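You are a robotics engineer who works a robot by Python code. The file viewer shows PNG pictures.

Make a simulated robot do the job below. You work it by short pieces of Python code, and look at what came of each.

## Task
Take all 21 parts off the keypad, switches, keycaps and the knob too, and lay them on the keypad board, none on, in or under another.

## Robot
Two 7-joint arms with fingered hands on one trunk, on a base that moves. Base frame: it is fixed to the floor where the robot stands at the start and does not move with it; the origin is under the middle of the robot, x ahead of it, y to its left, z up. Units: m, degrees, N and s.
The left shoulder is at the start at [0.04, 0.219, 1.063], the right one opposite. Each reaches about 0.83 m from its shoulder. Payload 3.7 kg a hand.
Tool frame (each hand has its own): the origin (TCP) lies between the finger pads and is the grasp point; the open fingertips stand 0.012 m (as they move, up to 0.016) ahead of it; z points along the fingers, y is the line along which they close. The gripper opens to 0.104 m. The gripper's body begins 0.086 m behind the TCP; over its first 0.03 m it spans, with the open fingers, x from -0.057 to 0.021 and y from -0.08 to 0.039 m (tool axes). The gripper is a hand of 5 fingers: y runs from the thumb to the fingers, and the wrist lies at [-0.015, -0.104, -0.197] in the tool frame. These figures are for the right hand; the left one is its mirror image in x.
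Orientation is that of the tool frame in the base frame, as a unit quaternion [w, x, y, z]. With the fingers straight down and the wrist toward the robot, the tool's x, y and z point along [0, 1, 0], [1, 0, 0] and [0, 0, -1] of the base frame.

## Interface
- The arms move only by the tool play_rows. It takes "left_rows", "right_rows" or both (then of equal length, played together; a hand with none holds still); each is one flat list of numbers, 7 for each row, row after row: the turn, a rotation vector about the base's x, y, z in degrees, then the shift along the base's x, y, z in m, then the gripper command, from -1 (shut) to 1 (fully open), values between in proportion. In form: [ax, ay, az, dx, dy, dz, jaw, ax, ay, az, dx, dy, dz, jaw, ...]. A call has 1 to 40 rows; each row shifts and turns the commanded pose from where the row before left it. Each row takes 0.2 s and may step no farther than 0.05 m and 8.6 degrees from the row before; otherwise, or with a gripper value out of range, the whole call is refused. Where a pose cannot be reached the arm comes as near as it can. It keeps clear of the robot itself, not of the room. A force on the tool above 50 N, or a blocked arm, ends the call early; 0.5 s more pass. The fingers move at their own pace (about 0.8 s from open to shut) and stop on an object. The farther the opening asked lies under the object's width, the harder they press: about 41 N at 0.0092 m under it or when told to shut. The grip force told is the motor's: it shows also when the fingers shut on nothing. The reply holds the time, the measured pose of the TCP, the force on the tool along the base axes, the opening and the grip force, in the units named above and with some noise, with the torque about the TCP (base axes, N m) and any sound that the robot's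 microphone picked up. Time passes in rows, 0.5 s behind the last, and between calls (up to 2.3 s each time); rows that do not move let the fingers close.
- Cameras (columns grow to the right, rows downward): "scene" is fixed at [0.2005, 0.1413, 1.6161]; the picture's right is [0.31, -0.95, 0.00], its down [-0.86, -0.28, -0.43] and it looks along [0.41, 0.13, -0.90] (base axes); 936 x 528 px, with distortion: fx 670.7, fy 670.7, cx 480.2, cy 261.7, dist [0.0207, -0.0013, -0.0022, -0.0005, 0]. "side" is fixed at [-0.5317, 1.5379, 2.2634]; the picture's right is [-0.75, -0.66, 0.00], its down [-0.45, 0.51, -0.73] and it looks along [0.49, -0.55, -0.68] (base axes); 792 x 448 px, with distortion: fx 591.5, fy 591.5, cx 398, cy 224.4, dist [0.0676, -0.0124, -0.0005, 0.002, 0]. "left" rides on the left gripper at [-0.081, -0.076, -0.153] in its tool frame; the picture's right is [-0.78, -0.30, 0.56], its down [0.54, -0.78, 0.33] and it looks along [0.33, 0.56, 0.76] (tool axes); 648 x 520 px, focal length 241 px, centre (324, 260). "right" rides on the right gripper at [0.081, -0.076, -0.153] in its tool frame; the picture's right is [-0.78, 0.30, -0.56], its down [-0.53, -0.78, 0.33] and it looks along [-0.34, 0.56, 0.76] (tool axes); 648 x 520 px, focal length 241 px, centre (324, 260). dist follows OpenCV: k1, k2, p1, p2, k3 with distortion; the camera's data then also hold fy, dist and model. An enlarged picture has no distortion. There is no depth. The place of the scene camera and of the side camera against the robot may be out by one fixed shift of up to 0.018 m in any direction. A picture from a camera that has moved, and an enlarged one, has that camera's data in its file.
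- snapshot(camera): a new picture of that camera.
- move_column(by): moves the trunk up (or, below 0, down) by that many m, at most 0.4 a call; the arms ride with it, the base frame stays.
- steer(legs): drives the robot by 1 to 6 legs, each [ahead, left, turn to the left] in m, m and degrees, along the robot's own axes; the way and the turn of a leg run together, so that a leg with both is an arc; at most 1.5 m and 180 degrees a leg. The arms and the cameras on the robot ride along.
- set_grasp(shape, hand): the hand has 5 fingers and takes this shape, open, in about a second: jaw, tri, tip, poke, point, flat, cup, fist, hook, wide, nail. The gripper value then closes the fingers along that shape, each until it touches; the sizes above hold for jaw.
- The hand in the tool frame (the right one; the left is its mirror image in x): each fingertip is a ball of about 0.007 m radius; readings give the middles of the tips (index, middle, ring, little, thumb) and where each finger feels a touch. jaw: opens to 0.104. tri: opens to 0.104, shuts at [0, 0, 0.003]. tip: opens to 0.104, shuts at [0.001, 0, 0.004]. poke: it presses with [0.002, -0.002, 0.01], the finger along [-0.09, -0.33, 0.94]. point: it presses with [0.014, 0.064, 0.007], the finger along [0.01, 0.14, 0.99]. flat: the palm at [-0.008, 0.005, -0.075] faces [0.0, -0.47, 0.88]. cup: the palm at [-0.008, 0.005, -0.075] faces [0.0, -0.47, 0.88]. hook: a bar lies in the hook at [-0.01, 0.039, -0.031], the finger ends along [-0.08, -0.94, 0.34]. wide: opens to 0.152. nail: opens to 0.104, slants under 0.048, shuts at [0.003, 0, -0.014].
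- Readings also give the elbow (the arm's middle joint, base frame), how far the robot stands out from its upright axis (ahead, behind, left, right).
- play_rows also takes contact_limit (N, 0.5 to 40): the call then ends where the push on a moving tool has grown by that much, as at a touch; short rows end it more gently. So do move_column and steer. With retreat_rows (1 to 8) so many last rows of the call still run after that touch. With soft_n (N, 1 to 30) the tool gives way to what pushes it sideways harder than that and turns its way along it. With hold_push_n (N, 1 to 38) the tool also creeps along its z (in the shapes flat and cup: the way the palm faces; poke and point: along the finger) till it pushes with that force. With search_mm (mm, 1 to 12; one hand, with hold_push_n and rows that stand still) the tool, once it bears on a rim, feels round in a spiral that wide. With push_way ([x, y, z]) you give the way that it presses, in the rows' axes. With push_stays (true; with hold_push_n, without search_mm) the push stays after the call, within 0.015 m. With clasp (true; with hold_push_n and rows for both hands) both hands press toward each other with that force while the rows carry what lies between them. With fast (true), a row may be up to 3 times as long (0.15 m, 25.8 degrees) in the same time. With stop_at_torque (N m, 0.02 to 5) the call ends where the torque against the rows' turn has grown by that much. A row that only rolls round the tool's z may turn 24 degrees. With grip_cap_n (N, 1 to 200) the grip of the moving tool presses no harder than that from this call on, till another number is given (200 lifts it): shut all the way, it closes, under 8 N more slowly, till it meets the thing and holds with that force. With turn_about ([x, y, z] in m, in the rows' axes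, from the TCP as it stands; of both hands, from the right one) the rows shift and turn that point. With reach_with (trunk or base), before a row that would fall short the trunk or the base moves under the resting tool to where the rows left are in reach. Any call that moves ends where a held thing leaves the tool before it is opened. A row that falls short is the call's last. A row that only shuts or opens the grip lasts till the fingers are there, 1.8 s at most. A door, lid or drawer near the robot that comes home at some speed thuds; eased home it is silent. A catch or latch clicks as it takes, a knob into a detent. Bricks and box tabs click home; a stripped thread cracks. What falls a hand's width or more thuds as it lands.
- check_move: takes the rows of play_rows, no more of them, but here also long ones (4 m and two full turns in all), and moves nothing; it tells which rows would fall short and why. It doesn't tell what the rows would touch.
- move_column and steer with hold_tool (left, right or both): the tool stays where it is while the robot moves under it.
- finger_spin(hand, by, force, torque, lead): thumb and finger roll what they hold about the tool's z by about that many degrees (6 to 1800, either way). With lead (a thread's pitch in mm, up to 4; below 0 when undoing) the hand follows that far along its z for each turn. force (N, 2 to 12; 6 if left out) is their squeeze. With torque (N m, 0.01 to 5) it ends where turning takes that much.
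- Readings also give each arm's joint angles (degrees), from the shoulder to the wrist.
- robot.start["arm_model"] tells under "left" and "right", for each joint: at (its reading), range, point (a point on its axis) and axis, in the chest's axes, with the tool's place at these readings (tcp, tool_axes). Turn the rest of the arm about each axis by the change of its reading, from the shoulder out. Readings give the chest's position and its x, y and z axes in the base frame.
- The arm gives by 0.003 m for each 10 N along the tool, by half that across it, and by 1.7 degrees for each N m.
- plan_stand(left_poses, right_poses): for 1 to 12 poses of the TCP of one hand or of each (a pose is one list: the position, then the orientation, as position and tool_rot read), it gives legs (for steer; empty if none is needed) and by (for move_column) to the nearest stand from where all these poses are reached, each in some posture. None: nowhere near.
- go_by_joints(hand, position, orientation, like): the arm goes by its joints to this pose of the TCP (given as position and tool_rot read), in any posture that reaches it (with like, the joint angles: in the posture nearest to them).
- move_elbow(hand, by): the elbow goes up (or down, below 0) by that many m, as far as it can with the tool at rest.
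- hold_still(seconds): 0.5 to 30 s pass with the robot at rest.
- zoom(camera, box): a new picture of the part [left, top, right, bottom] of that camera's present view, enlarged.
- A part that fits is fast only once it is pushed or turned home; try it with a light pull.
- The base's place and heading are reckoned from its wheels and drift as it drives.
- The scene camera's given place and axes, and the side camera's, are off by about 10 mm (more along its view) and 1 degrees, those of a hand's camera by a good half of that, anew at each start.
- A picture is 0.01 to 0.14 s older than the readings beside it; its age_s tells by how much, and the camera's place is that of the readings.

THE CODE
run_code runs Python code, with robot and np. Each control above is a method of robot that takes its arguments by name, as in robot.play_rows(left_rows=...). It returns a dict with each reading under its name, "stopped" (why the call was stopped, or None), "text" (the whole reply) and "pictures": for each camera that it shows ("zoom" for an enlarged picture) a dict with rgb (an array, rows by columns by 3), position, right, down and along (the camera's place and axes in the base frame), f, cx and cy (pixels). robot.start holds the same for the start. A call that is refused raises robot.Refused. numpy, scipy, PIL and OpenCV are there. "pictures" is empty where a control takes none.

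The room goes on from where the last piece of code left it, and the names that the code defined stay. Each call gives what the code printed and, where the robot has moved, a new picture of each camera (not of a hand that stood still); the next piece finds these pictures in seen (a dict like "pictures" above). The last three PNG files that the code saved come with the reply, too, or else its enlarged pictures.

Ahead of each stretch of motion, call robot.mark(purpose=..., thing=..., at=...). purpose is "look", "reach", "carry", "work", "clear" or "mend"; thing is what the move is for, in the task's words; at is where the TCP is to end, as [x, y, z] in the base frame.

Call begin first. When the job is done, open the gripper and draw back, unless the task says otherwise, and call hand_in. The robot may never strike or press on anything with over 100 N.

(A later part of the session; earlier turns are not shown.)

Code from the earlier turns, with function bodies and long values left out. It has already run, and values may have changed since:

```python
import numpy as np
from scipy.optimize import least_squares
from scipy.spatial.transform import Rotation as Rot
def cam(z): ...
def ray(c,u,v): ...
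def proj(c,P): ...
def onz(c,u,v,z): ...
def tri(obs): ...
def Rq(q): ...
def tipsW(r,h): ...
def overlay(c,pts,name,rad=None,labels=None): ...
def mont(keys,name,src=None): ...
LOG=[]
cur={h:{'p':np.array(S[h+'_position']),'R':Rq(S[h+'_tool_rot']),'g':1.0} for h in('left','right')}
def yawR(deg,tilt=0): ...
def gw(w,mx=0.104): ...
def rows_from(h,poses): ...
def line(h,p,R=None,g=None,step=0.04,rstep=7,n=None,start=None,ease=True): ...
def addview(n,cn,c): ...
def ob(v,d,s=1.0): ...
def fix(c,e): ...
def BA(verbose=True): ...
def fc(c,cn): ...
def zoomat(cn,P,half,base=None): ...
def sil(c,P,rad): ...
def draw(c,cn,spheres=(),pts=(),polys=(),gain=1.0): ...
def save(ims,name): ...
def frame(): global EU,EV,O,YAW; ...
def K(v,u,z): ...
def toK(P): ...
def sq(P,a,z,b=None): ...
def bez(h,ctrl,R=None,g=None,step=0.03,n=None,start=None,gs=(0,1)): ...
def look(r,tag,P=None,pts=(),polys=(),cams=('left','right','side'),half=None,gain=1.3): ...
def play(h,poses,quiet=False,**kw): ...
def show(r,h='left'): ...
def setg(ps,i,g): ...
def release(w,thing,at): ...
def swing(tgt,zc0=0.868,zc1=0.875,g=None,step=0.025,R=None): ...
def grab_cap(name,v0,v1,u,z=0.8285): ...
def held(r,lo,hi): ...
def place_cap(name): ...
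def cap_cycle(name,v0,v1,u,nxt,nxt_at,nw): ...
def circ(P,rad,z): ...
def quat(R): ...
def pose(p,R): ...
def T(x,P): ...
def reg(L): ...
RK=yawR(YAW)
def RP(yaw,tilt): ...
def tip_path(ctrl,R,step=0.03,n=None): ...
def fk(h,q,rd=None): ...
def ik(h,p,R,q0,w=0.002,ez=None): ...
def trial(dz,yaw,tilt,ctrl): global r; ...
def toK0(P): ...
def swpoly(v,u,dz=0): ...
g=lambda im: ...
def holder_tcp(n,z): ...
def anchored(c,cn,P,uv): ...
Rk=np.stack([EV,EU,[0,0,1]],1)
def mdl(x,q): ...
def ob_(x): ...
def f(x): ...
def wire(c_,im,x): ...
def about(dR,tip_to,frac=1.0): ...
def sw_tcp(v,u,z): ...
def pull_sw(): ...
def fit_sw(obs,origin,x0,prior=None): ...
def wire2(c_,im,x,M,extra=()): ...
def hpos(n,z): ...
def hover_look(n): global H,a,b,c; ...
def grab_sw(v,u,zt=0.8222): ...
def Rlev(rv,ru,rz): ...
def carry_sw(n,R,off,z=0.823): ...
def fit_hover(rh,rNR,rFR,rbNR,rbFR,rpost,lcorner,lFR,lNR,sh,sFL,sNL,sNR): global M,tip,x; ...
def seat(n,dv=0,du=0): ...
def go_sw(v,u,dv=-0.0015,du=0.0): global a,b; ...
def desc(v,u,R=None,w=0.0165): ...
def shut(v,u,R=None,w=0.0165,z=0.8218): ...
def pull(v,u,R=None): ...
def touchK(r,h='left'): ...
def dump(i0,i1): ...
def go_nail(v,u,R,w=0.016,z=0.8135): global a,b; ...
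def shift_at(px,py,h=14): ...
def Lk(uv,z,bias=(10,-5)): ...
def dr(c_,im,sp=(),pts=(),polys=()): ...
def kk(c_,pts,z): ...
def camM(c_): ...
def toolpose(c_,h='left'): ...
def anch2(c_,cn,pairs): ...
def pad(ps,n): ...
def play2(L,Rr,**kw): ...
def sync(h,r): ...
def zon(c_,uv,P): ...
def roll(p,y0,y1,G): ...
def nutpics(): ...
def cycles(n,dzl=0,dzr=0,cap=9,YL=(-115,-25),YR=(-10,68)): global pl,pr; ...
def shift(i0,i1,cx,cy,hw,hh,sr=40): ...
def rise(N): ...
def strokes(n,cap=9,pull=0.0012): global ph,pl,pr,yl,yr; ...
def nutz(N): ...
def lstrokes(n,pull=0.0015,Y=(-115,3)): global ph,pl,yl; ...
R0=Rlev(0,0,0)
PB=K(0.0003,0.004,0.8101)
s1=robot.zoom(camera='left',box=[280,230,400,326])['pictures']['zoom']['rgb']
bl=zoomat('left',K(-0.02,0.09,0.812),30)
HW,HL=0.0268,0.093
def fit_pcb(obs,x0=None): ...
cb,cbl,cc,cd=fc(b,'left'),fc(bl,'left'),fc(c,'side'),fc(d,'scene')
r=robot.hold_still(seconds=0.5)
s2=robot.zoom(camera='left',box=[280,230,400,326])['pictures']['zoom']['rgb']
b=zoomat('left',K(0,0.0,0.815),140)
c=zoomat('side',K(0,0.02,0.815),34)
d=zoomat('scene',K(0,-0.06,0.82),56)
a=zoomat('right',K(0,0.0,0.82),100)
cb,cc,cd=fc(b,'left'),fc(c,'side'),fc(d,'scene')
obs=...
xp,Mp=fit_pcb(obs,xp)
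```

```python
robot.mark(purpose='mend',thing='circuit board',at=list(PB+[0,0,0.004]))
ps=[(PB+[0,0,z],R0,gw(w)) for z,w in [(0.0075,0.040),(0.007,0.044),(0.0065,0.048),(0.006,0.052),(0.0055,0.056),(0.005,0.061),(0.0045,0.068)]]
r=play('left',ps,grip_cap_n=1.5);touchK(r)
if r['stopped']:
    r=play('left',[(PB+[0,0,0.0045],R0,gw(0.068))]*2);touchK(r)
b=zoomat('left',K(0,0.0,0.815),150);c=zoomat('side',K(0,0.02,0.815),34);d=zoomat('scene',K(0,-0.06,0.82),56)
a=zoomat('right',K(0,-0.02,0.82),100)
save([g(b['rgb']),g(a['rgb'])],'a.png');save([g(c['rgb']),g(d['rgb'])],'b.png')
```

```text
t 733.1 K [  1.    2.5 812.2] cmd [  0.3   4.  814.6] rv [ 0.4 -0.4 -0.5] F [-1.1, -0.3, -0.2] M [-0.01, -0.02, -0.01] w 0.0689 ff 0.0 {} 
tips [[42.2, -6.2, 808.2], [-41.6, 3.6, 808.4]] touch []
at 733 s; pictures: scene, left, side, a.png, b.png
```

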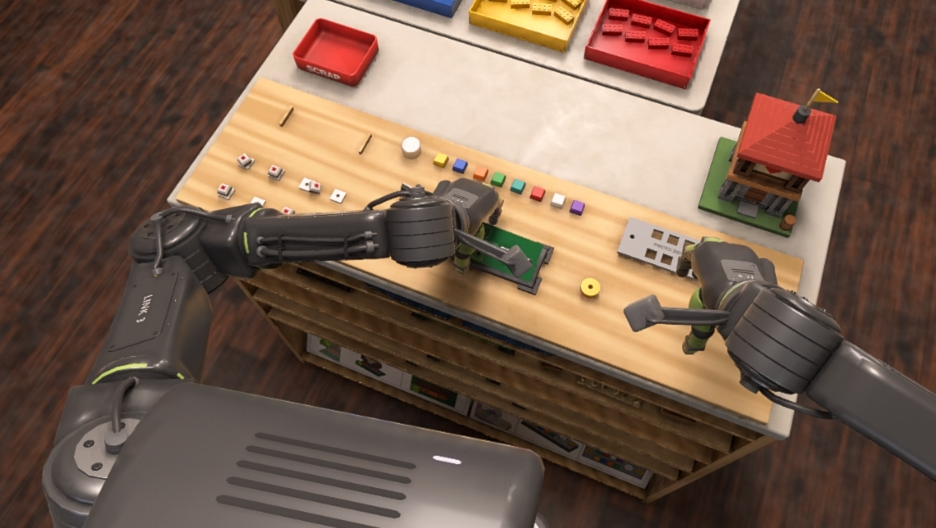

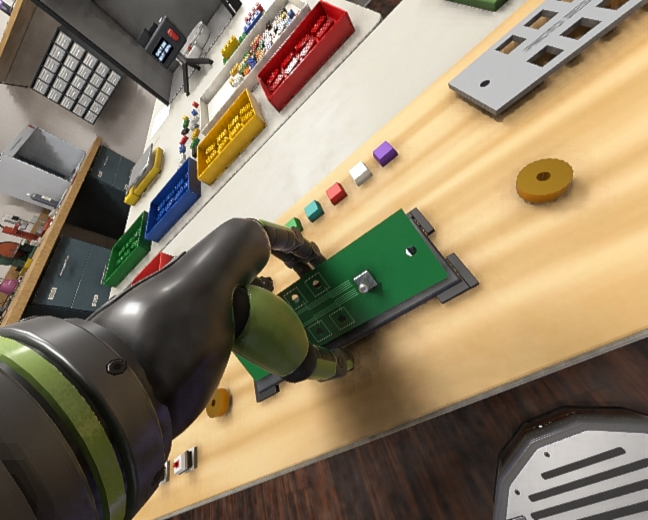

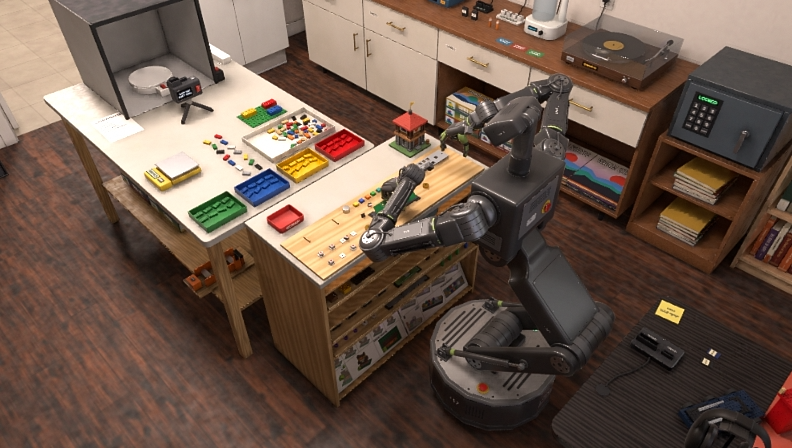

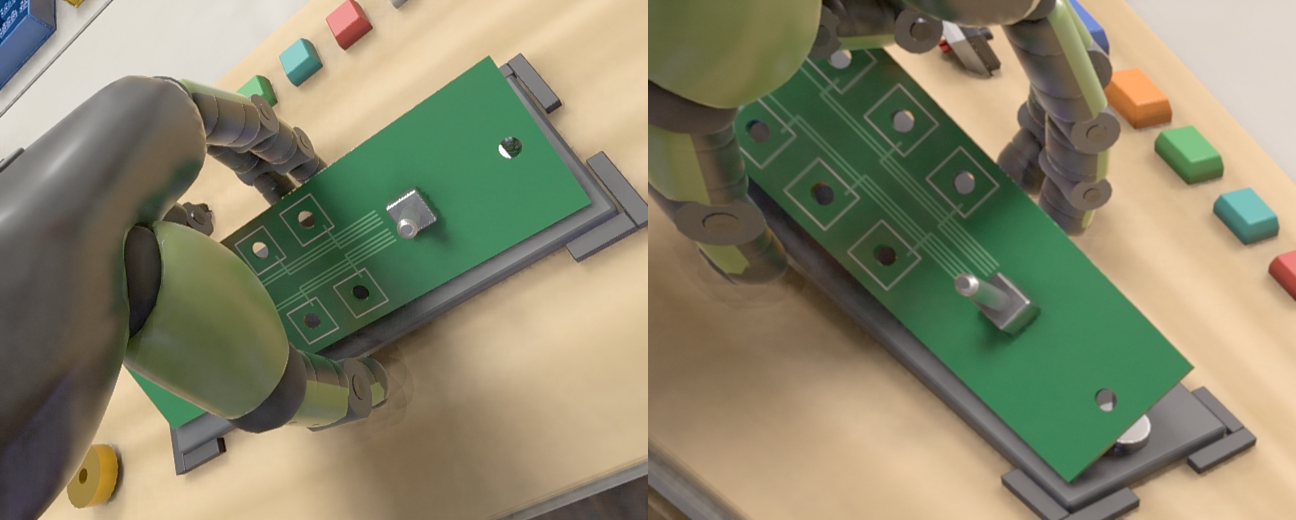

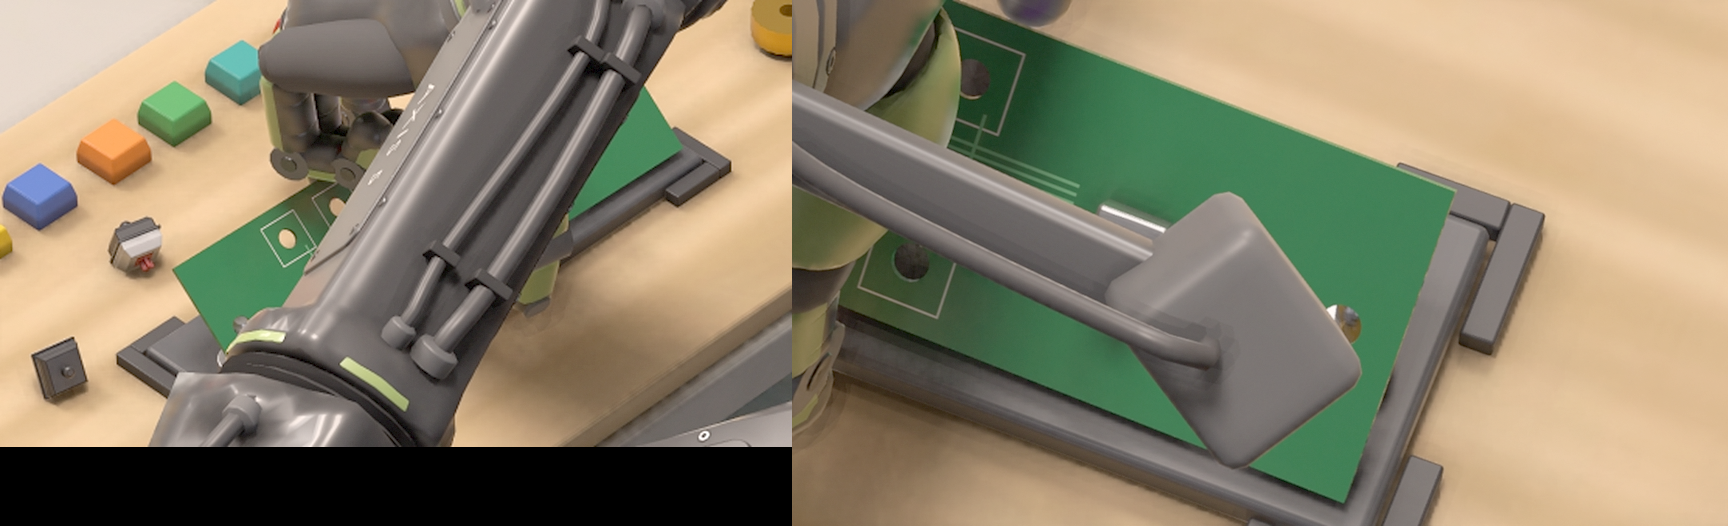

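```python
cb,cc,cd,ca=fc(b,'left'),fc(c,'side'),fc(d,'scene'),fc(a,'right')
obs=[(cb,(-HW,-HL,0),(591,202),3),(cb,(HW,-HL,0),(489,56),3),(cb,(0,-0.083,0),(510,148),3),(cb,(-HW,HL,0),(176,428),3),(cc,(HW,HL,0),(173,269),3),(cc,(-HW,-HL,0),(682,149),3),
(cd,(-HW,-HL,0),(1345-792,502),6),(cd,(HW,-HL,0),(1455-792,190),6)]
xp,Mp=fit_pcb(obs,xp)
for uq in (-0.012,-0.003,0.006):
    print(uq,np.round(toK(Mp(xp,np.array([-HW,uq,-0.0008])))*1000,1),np.round(toK(Mp(xp,np.array([HW,uq,-0.0008])))*1000,1))
b4=zoomat('left',K(0,-0.076,0.822),18);a4=zoomat('right',K(0,-0.076,0.815),30);c4=zoomat('side',K(0,0.09,0.82),8)
save([g(b4['rgb']),g(a4['rgb'])],'a.png');save([g(c4['rgb'])],'b.png')
```

```text
centre [ -3.1   7.4 820.9] rot [ -1.  -41.5  -1.5] res [-0.1  0.  -0.1 -0.3 -0.   0.  -0.8 -0.4  0.2  0.6  0.1  0.   0.1 -0.1  0.1  0.4]
NL [-20.4 100.8 802.5] FL [ 19.7  99.9 838. ] NR [-25.9 -85.1 803.8] FR [ 14.2 -86.1 839.3] holeL [ -0.7  90.3 820.3] holeR [ -5.5 -75.6 821.5] 
-0.012 [-23.   -4.2 802.6] [ 17.2  -5.1 838.2]
-0.003 [-22.7   4.8 802.6] [ 17.4   3.9 838.1]
0.006 [-22.4  13.8 802.5] [ 17.7  12.9 838. ]
at 733 s; pictures: a.png, b.png
```

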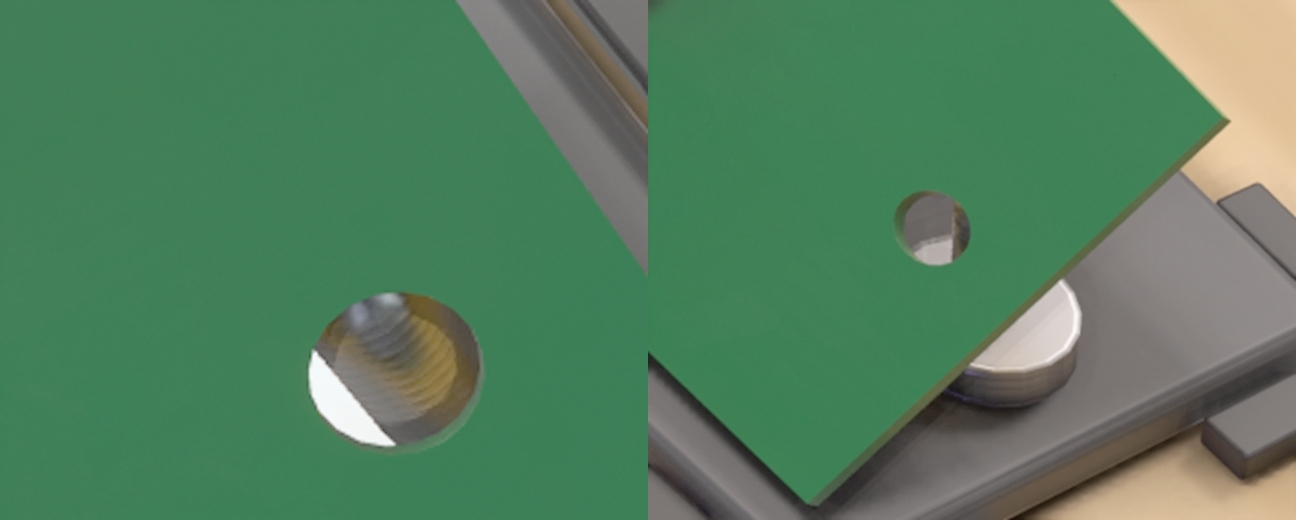

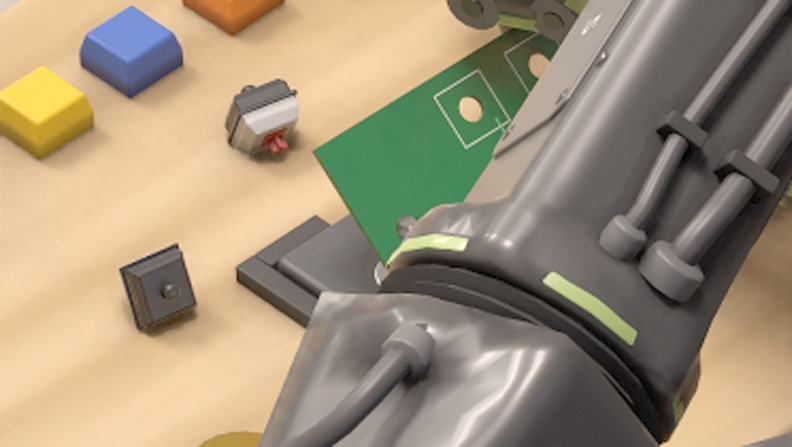

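```python
print([ (j['range']) for j in robot.start['arm_model']['left']['joints']] if 'joints' in robot.start['arm_model']['left'] else robot.start['arm_model']['left'])
def tryp(th):
    Rp=Rlev(0,th,0);zt=Rp.apply([0,0,1])
    g0=K(0.002,0.003,0.838)-0.0035*zt
    ps=line('left',g0,R=Rp,g=gw(0.036),n=7)
    ps+=line('left',g0+[0,0,0.03],start=ps[-1],n=2)
    t1=K(0.089,0.283,0.830)-0.0035*zt
    ps+=bez('left',[t1+[0,0,0.06],t1],start=ps[-1],step=0.04)
    ps+=line('left',t1+Rk@np.array([0.022,0,-0.014]),start=ps[-1],n=2)
    print(th,robot.check_move(left_rows=rows_from('left',ps))['text'][:700])
for th in (20,30,40): tryp(th)
```

```text
{'at': [66.69, 121.51, -33.18, 130.66, 111.43, -73.22, 20.68], 'range': [[-66.0, 170.0], [-23.0, 147.0], [-147.0, 147.0], [2.0, 144.0], [-164.0, 164.0], [-115.0, 115.0], [-172.0, 172.0]], 'point': [[0.0399, 0.1485, 0.0009], [0.0399, 0.217, 0.001], [-0.0058, 0.2981, 0.0209], [-0.0971, 0.493, 0.0789], [-0.0112, 0.4779, 0.1185], [0.1658, 0.4104, 0.1797], [0.1989, 0.4105, 0.1358]], 'axis': [[0.0, -1.0, -0.002], [0.3957, -0.0018, 0.9184], [0.48, -0.8521, -0.2085], [0.4387, 0.439, -0.7841], [-0.8891, 0.3391, -0.3076], [-0.282, -0.9349, -0.2153], [-0.6019, -0.0024, 0.7986]], 'slides': [False, False, False, False, False, False, False], 'tcp': [0.2703, 0.396, -0.0176], 'tool_axes': [[0.0, 1.0, 0.003], [1.0, 0.0, 0.0001], [0.0001, 0.003, -1.0]]}
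20 every row is in reach
left fingertips at the last pose, as now bent (base frame): [[0.762, 0.554, 0.799], [0.763, 0.571, 0.799], [0.739, 0.59, 0.872], [0.741, 0.602, 0.878], [0.685, 0.569, 0.828]]
30 every row is in reach
left fingertips at the last pose, as now bent (base frame): [[0.759, 0.555, 0.793], [0.76, 0.572, 0.793], [0.749, 0.589, 0.869], [0.752, 0.601, 0.875], [0.688, 0.569, 0.835]]
40 left hand would fall short: row 19 (row 19: joint 4 at its end (1 is at the shoulder); short by 0.005 m and 0.0 degrees; no clear posture reaches the last pose from here; it does with the base 0.1 m ahead and 0.0 to the left; it does with the tool turned by [7.0, -11.0, -7.0] degrees about the base axes; with reach_with the robot looks for a place from which the rows are in reach)
left fingertips at the last pose, as now bent (base frame): [[0.755, 0.555, 0.787], [0.756, 0.572, 0.787], [0.759, 0.589, 0.864], [0.763, 0.601, 0.869], [0.692, 0.569, 0.84]]
at 733 s; pictures: scene, side
```

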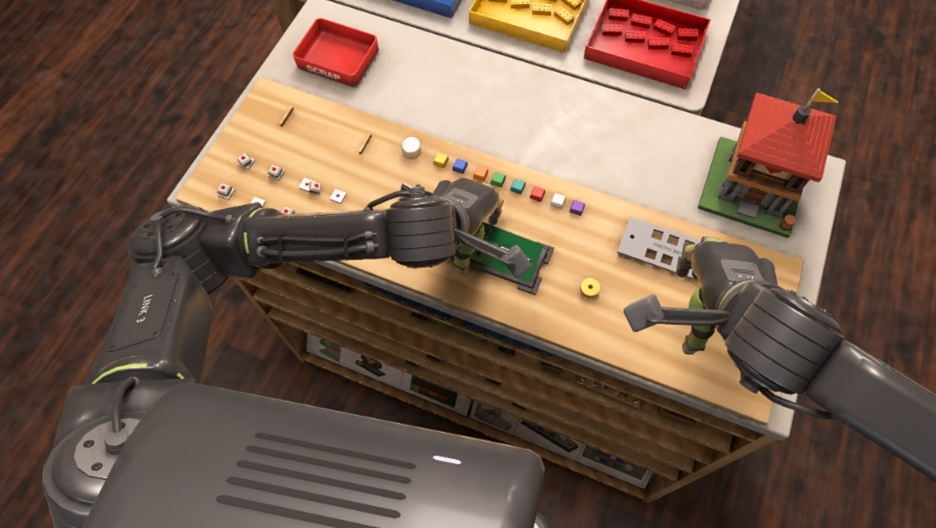

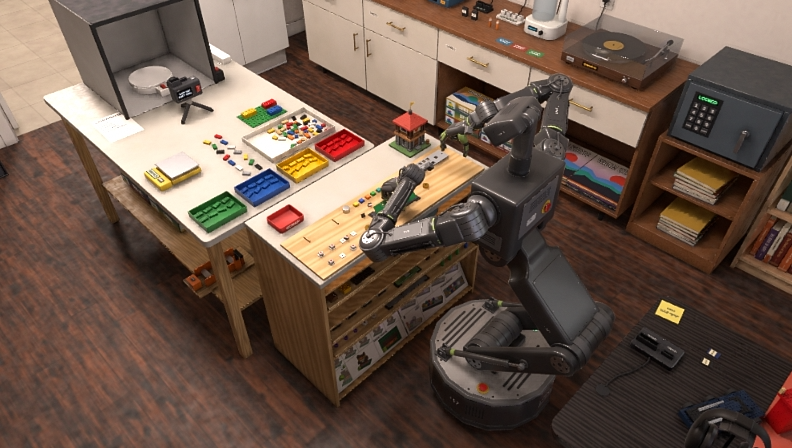

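```python
TH=28;Rp=Rlev(0,TH,0);zt=Rp.apply([0,0,1]);yt=Rp.apply([0,1,0])
g0=K(0.0012,0.003,0.839)-0.0035*zt
ps=line('left',g0,R=Rp,n=7)
ws=(0.069,0.068,0.064,0.058,0.052,0.046,0.042)
ps=[(q,Q_,gw(w)) for (q,Q_,_),w in zip(ps,ws)]
nrm=np.array([-np.sin(np.radians(41.5)),0,np.cos(np.radians(41.5))])
for (q,Q_,_),w in zip(ps,ws):
    f1=toK(q+Q_.apply([0,w/2+0.007,0.0035]));th_=toK(q+Q_.apply([0,-w/2-0.007,0.0035]));dip=toK(q+Q_.apply([0,w/2+0.019,-0.0125]))
    e=np.array([0.0174,0,0.838])
    print(np.round(f1*1000),np.round((f1-e)@nrm*1000,1),np.round(th_*1000),np.round((th_-e)@nrm*1000,1),np.round(dip*1000))
robot.mark(purpose='mend',thing='circuit board',at=list(g0))
r=play('left',ps);print([np.round(toK(q)*1000,1).tolist() for q in tipsW(r,'left')],r['left_elbow'])
b=zoomat('left',K(0,0.0,0.825),150);a=zoomat('right',K(0,-0.01,0.83),100)
save([g(b['rgb']),g(a['rgb'])],'a.png')
c=zoomat('side',K(0,0.02,0.825),34);save([g(c['rgb'])],'b.png')
```

```text
[ 42.   4. 812.] -35.7 [-41.   4. 817.] 22.7 [ 55.   4. 827.]
[ 41.   4. 813.] -34.4 [-40.   4. 823.] 27.2 [ 55.   4. 827.]
[ 39.   4. 815.] -31.6 [-38.   4. 831.] 30.8 [ 54.   4. 828.]
[ 35.   3. 817.] -27.5 [-34.   3. 837.] 33.4 [ 51.   3. 829.]
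[ 32.   3. 820.] -23.0 [-30.   3. 843.] 35.4 [ 49.   3. 831.]
[ 28.   3. 823.] -18.4 [-26.   3. 848.] 36.6 [ 46.   3. 833.]
[ 26.   3. 826.] -14.7 [-24.   3. 852.] 37.7 [ 44.   3. 834.]
t 735.4 K [  2.9   2.2 839.8] cmd [  2.8   3.  842.1] rv [ 2.  27.5 -0.6] F [0.8, 0.7, -0.2] M [-0.04, 0.01, 0.01] w 0.041 ff 0.0 {} 
[[25.3, -6.5, 822.4], [25.9, 9.4, 823.1], [22.4, 27.6, 890.8], [24.4, 38.8, 898.0], [-24.5, 1.8, 850.8]] [0.4565, 0.5517, 0.9738]
at 735 s; pictures: scene, left, side, a.png, b.png
```

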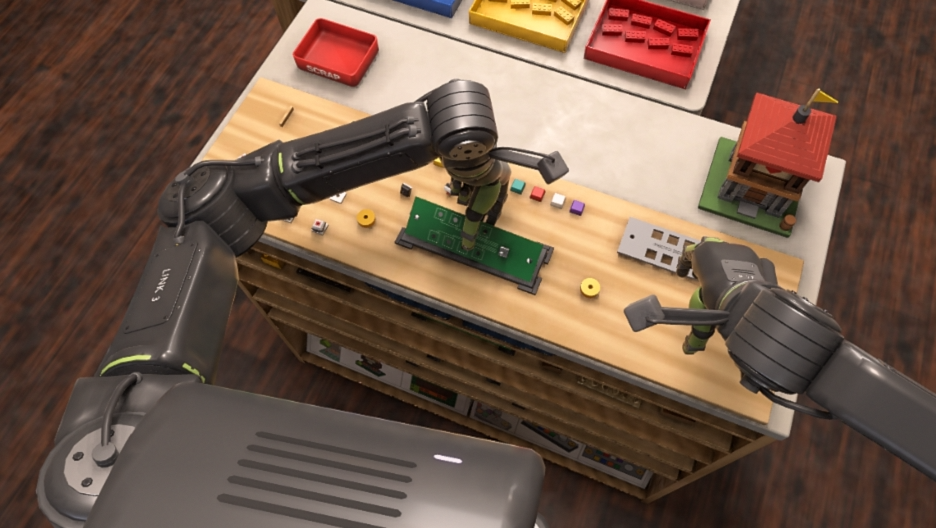

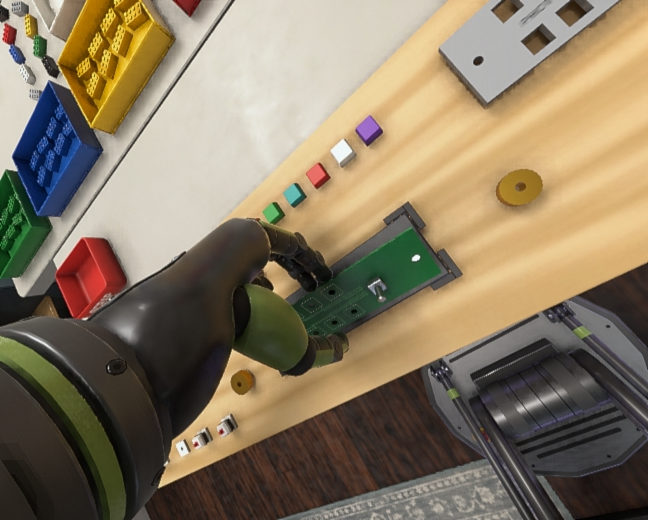

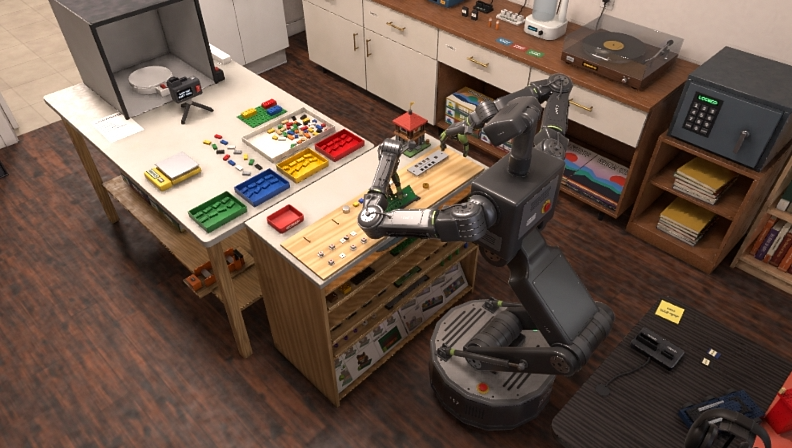

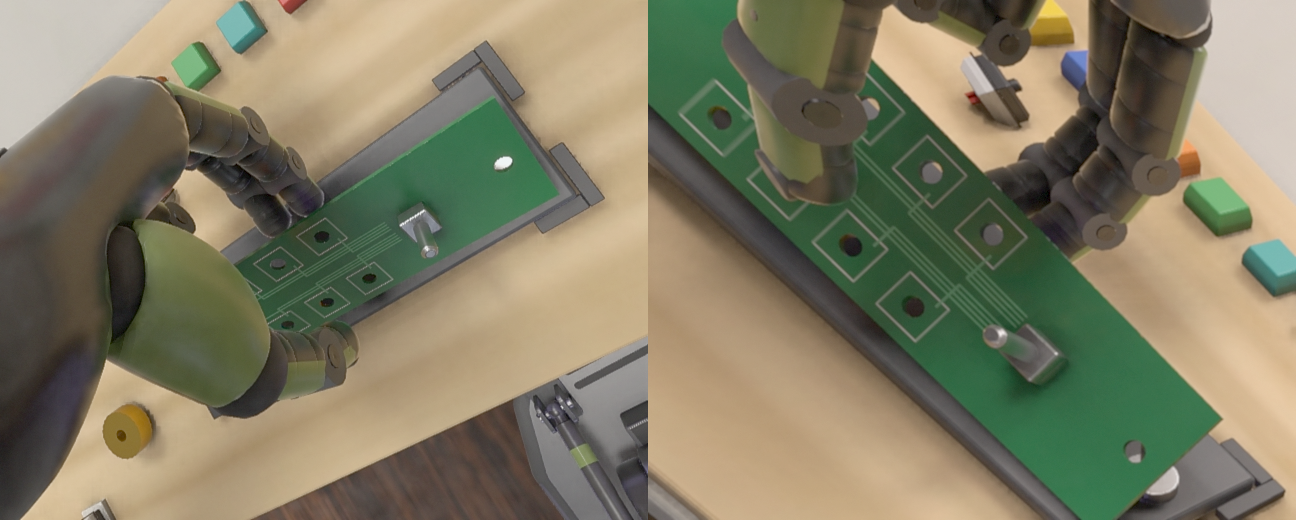

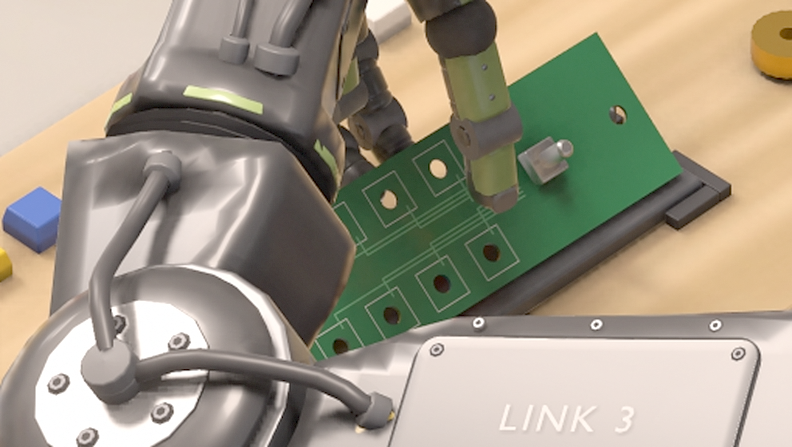

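```python
robot.mark(purpose='mend',thing='circuit board',at=list(g0))
r=play('left',[(g0,Rp,-1)]*2,grip_cap_n=6);touchK(r);print([np.round(toK(q)*1000,1).tolist() for q in tipsW(r,'left')])
b=zoomat('left',K(0,0.0,0.825),150);a=zoomat('right',K(0,-0.01,0.83),110)
save([g(b['rgb']),g(a['rgb'])],'a.png')
c=zoomat('side',K(0,0.02,0.825),34);d=zoomat('scene',K(0,0.007,0.825),100);save([g(c['rgb']),g(d['rgb'])],'b.png')
```

```text
t 737.5 K [  2.8   2.4 839.8] cmd [  2.8   3.  842.1] rv [ 1.8 27.4 -0.5] F [0.8, -0.1, 1.4] M [0.02, 0.0, 0.03] w 0.0 ff 5.6 {'left_touch': [[-0.0087, -0.0015, 0.0022], [0.0087, -0.0006, 0.0034], None, None, [-0.0001, -0.0029, 0.0037]]} 
tips [[3.1, -6.9, 834.8], [-5.4, 2.1, 840.9]] touch [(0, [0.4, -6.3, 838.6]), (1, [0.8, 11.1, 837.0]), (4, [-1.4, 2.3, 837.9])]
[[3.1, -6.9, 834.8], [6.7, 11.5, 834.1], [24.5, 27.7, 895.2], [27.3, 38.6, 900.7], [-5.4, 2.1, 840.9]]
at 738 s; pictures: scene, left, side, a.png, b.png
```

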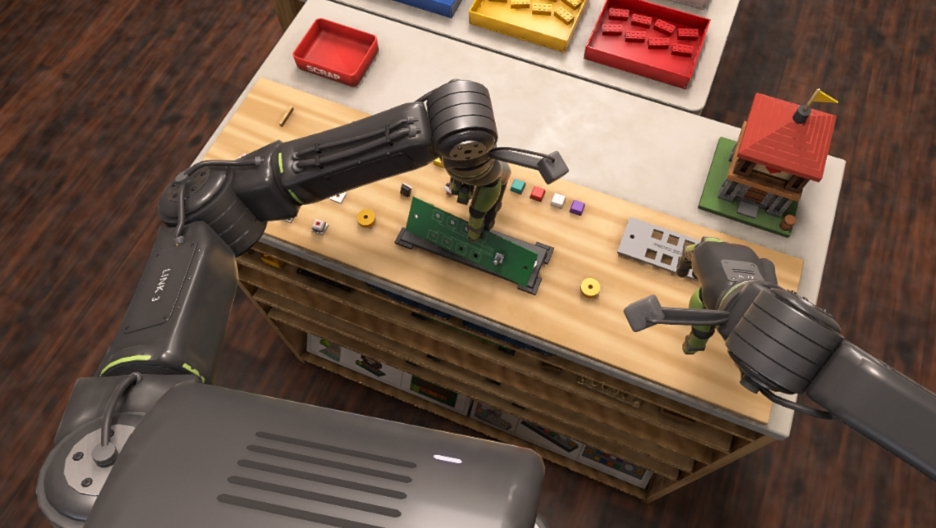

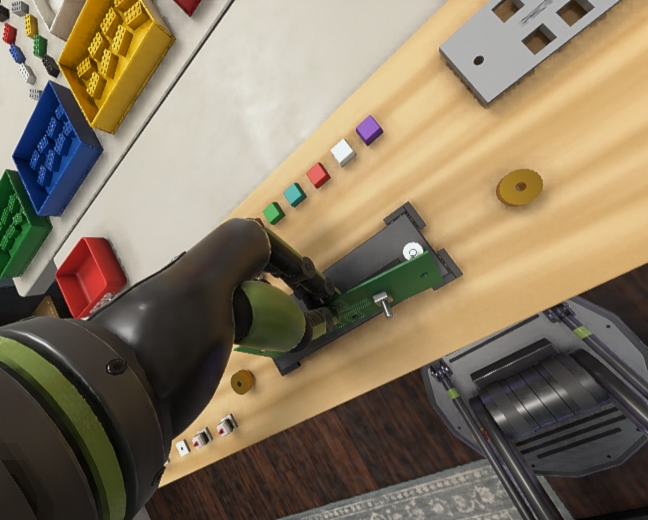

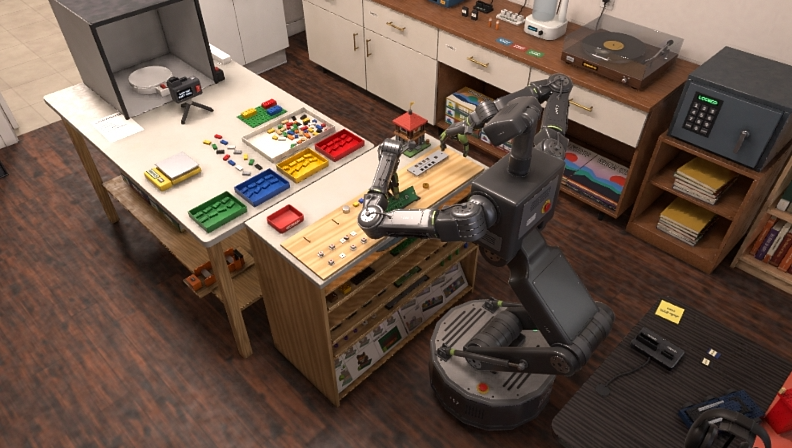

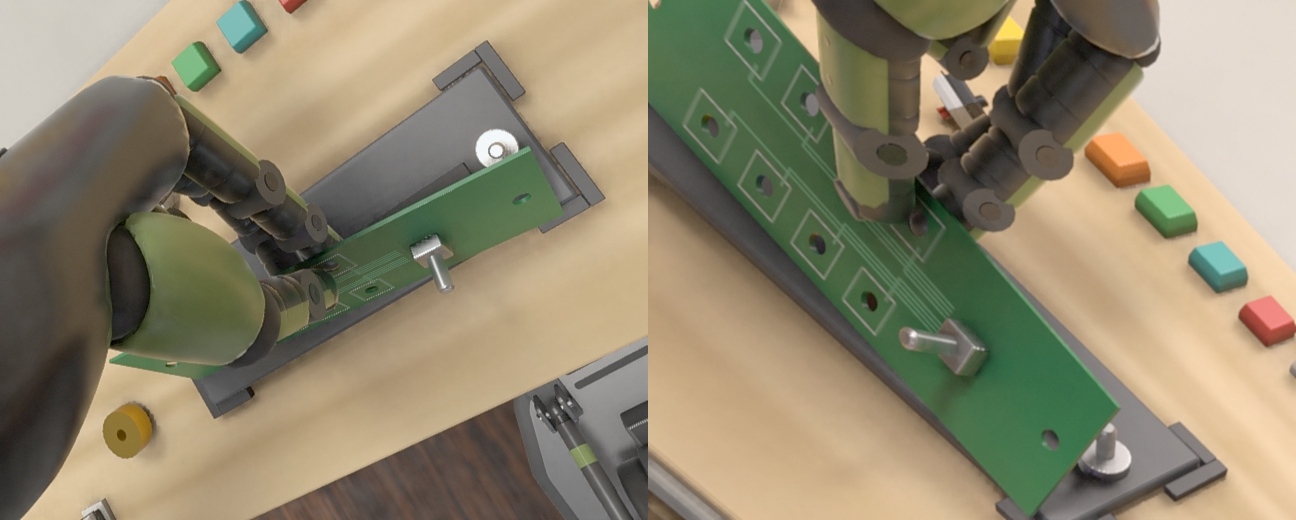

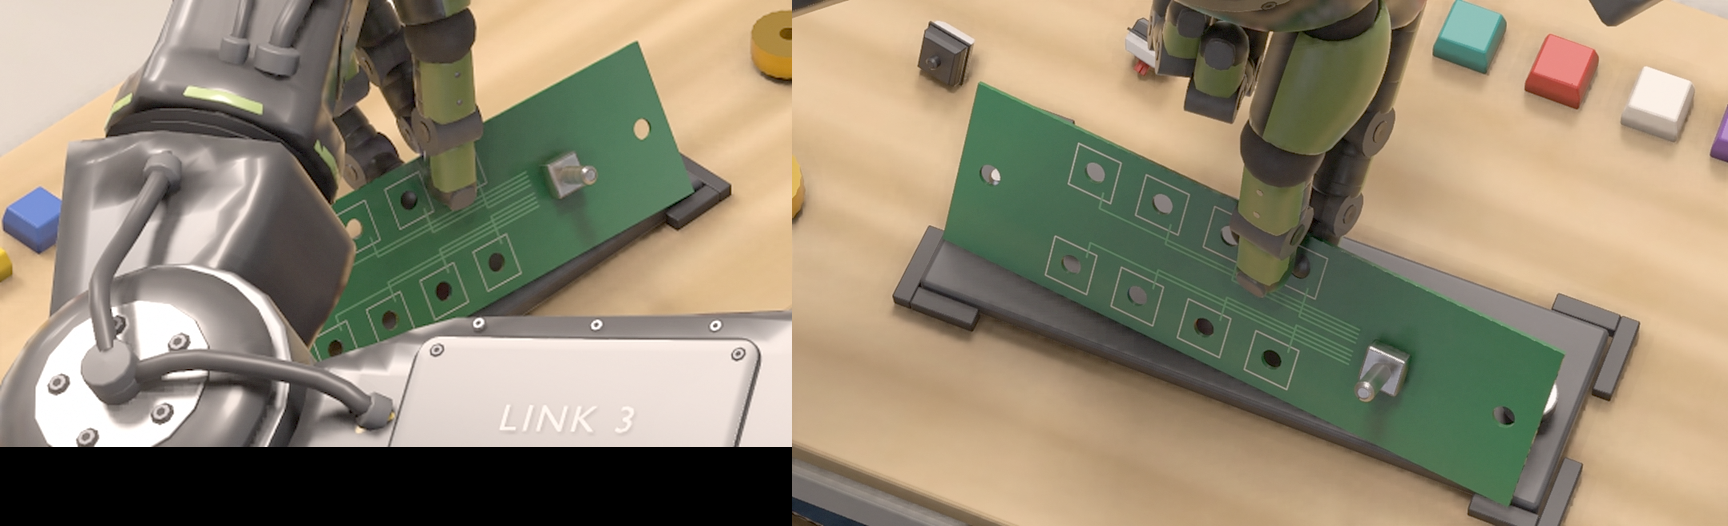

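```python
cc,cd=fc(c,'side'),fc(d,'scene')
obs=[(cd,(HW,HL,0),(979-792,84),3),(cd,(-HW,HL,0),(945-792,240),3),(cd,(HW,-HL,0),(1563-792,354),3),(cd,(-HW,-HL,0),(1510-792,504),3),(cc,(HW,-HL,0),(638,42),3),(cc,(-HW,-HL,0),(693,194),3)]
xp,Mp=fit_pcb(obs,xp)
robot.mark(purpose='carry',thing='circuit board',at=list(g0+[0,0,0.032]))
r=play('left',[(g0+[0,0,z],Rp,-1) for z in (0.003,0.009,0.017,0.025,0.032)]);touchK(r)
c=zoomat('side',K(0,0.02,0.85),34);d=zoomat('scene',K(0,0.007,0.855),100);save([g(c['rgb']),g(d['rgb'])],'b.png')
```

```text
centre [-10.1   8.9 823.5] rot [ -3.2 -58.2  -4.9] res [-0.2  0.3  0.1 -0.4  0.2 -0.2 -0.2  0.4 -0.1  0.4 -0.1 -0.6]
NL [-15.  102.7 800.1] FL [ 13.  100.2 845.8] NR [-33.2 -82.4 801.3] FR [ -5.2 -84.9 846.9] holeL [ -2.   91.5 823. ] holeR [-18.2 -73.7 824. ] 
t 739.0 K [  3.7   2.7 871.4] cmd [  2.8   3.  874.1] rv [ 2.  27.4 -0.5] F [-0.1, -0.2, -0.4] M [-0.03, 0.02, 0.01] w 0.0 ff 6.1 {'left_touch': [[-0.0096, -0.0024, 0.0016], [0.0085, -0.0001, 0.0045], None, None, [-0.0014, -0.0022, 0.003]]} 
tips [[3.6, -6.2, 867.2], [-4.5, 2.5, 872.5]] touch [(0, [0.8, -6.9, 871.1]), (1, [1.6, 11.2, 867.5]), (4, [0.4, 1.4, 869.8])]
at 739 s; pictures: scene, left, side, b.png
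```

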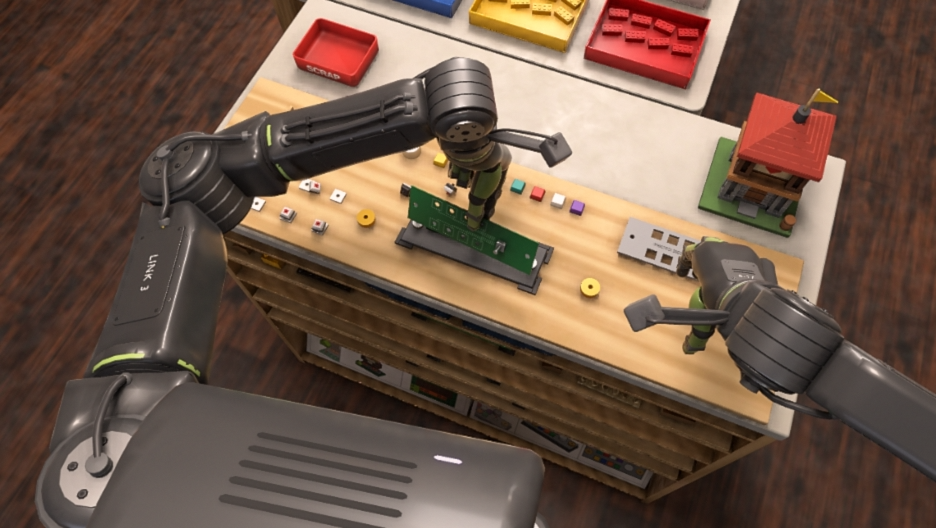

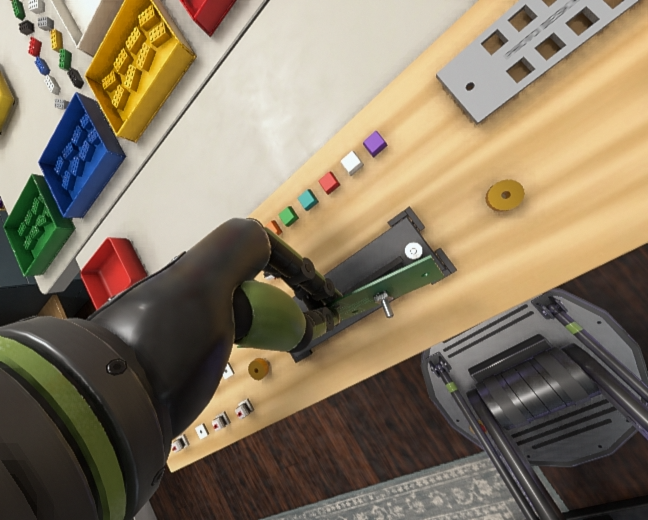

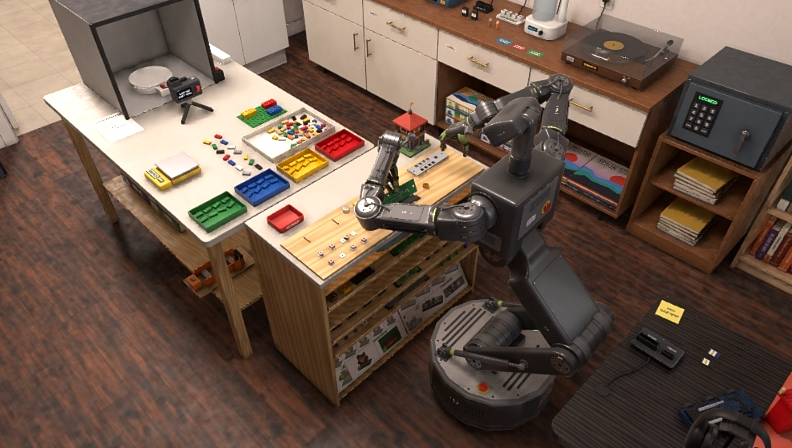

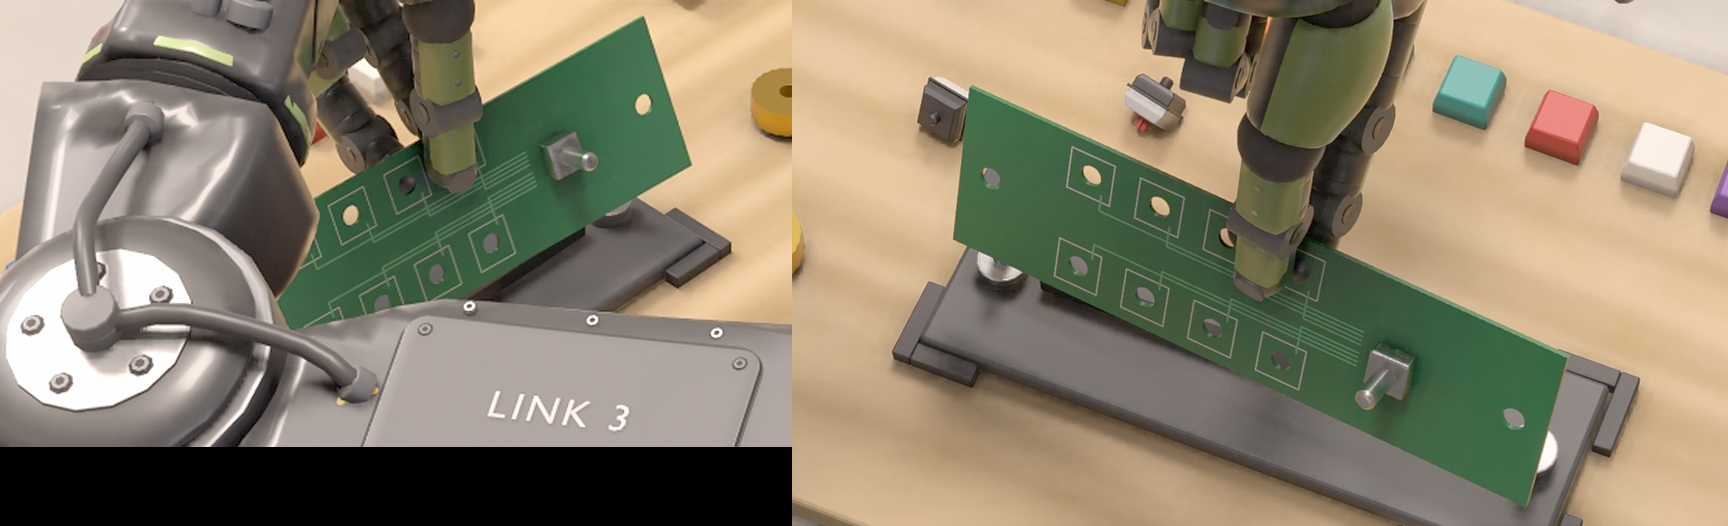

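```python
cc,cd=fc(c,'side'),fc(d,'scene')
obs=[(cd,(HW,HL,0),(971-792,87),3),(cd,(-HW,HL,0),(953-792,240),3),(cd,(HW,-HL,0),(1567-792,356),3),(cd,(-HW,-HL,0),(1527-792,506),3),(cc,(HW,-HL,0),(643,16),3),(cc,(-HW,-HL,0),(692,164),3)]
x0=xp.copy();x0[2]+=0.03
xp,Mp=fit_pcb(obs,x0)
dr_=zoomat('scene',K(0.09,0.287,0.80),80);save([g(dr_['rgb'])],'a.png')
NLp,NRp=Mp(xp,np.array([-HW,HL,-0.0008])),Mp(xp,np.array([-HW,-HL,-0.0008]))
e=(NLp-NRp)/np.linalg.norm(NLp-NRp);ax=np.cross(e,EU);Ra=Rot.from_rotvec(ax/np.linalg.norm(ax)*np.arcsin(np.linalg.norm(ax)))
print(Ra.as_rotvec(degrees=True))
mid=(NLp+NRp)/2
Rq2=Ra*Rp;off_=Ra.apply(cur['left']['p']-mid);print(Rk.T@off_*1000,(Rq2*RK.inv()).as_rotvec(degrees=True))
wdir=Ra.apply(Mp(xp,np.array([1,0,0.]))-Mp(xp,np.zeros(3)));print('tilt',np.degrees(np.arcsin(wdir[2])))
```

```text
centre [ -8.6   7.9 854.2] rot [ -6.8 -65.   -4.1] res [-0.3  0.   0.2 -0.   0.3 -0.5 -0.2 -0.2  0.4  0.4  0.3  0.1]
NL [ -8.9 100.  824.5] FL [ 13.6 100.2 873.1] NR [-30.8 -84.3 835.2] FR [ -8.3 -84.2 883.8] holeL [  1.2  90.2 849.4] holeR [-18.4 -74.4 858.9] 
[ 3.2998 -0.2256  6.7663]
[22.5687 -4.6766 44.2898] [ 3.4912 27.7859  7.4392]
tilt 65.09549006193127
at 739 s; pictures: a.png
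```

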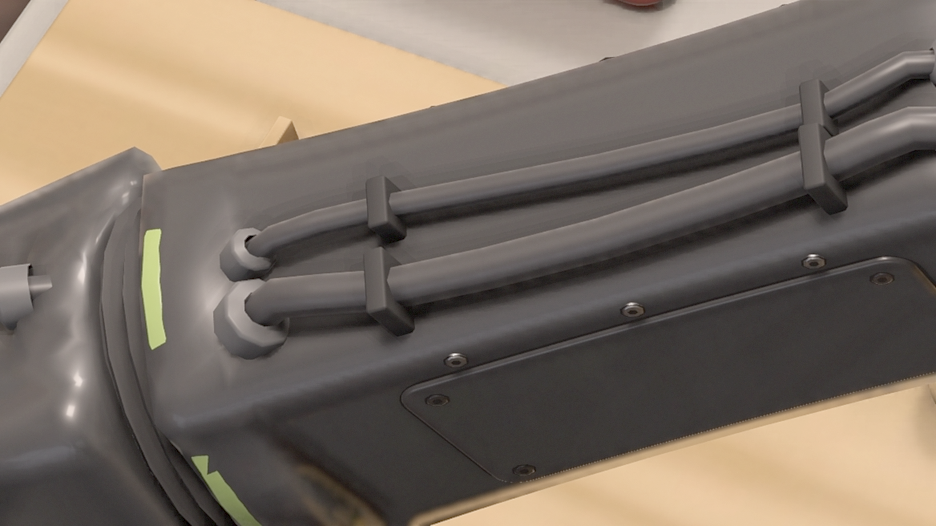

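```python
E0=K(0.067,0.287,0.793)
Rc=Rot.from_rotvec(Rk@np.radians([1.0,0,0]))*Rq2
tg=E0+off_+[0,0,0.012]
p=cur['left']['p']
ps=[(p+[0,0,0.006],Rp,-1)]
ps+=bez('left',[p+[0,0,0.02],tg+[0,0,0.06],tg],R=Rc,step=0.024,start=ps[0])
print(np.round([toK(q[0])*1000 for q in ps],0).tolist())
t=robot.check_move(left_rows=rows_from('left',ps+[(tg-[0,0,0.012],Rc,-1),(tg+Rk@np.array([0.02,0,-0.03]),Rc,-1)]))['text'];print(t[:300]);assert 'every row' in t
robot.mark(purpose='carry',thing='circuit board',at=list(tg-[0,0,0.012]))
r=play('left',ps);touchK(r);print(r['left_joint angles'],r['left_elbow'])
P=K(0.08,0.287,0.82)
c=zoomat('side',P,40);d=zoomat('scene',P,110);save([g(c['rgb']),g(d['rgb'])],'a.png')
b=zoomat('left',P,170);a=zoomat('right',P,60);save([g(b['rgb']),g(a['rgb'])],'b.png')
```

```text
[[3.0, 3.0, 880.0], [7.0, 15.0, 885.0], [12.0, 33.0, 888.0], [19.0, 55.0, 890.0], [27.0, 80.0, 892.0], [35.0, 107.0, 893.0], [44.0, 135.0, 893.0], [53.0, 163.0, 892.0], [61.0, 191.0, 889.0], [69.0, 217.0, 886.0], [77.0, 242.0, 881.0], [83.0, 262.0, 873.0], [88.0, 277.0, 862.0], [90.0, 282.0, 849.0]]
every row is in reach
left fingertips at the last pose, as now bent (base frame): [[0.723, 0.557, 0.812], [0.725, 0.575, 0.812], [0.747, 0.587, 0.879], [0.749, 0.599, 0.885], [0.714, 0.565, 0.818]]
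t 743.0 K [ 91.  280.4 847.2] cmd [ 89.6 282.3 849.3] rv [ 4.7 27.   7.4] F [-0.5, -0.2, 0.2] M [0.04, -0.03, 0.01] w 0.0 ff 5.7 {'left_touch': [[-0.009, -0.0024, 0.0011], [0.0091, -0.0008, 0.0027], None, None, [-0.0012, -0.0027, 0.0027]]} 
tips [[91.9, 271.9, 842.3], [82.9, 279.1, 848.2]] touch [(0, [89.4, 271.2, 846.6]), (1, [88.0, 289.4, 845.9]), (4, [87.5, 278.9, 845.9])]
[81.1, 42.7, -71.4, 63.2, 70.8, -90.3, 20.3] [0.417, 0.6391, 1.0354]
at 743 s; pictures: scene, left, side, a.png, b.png
```

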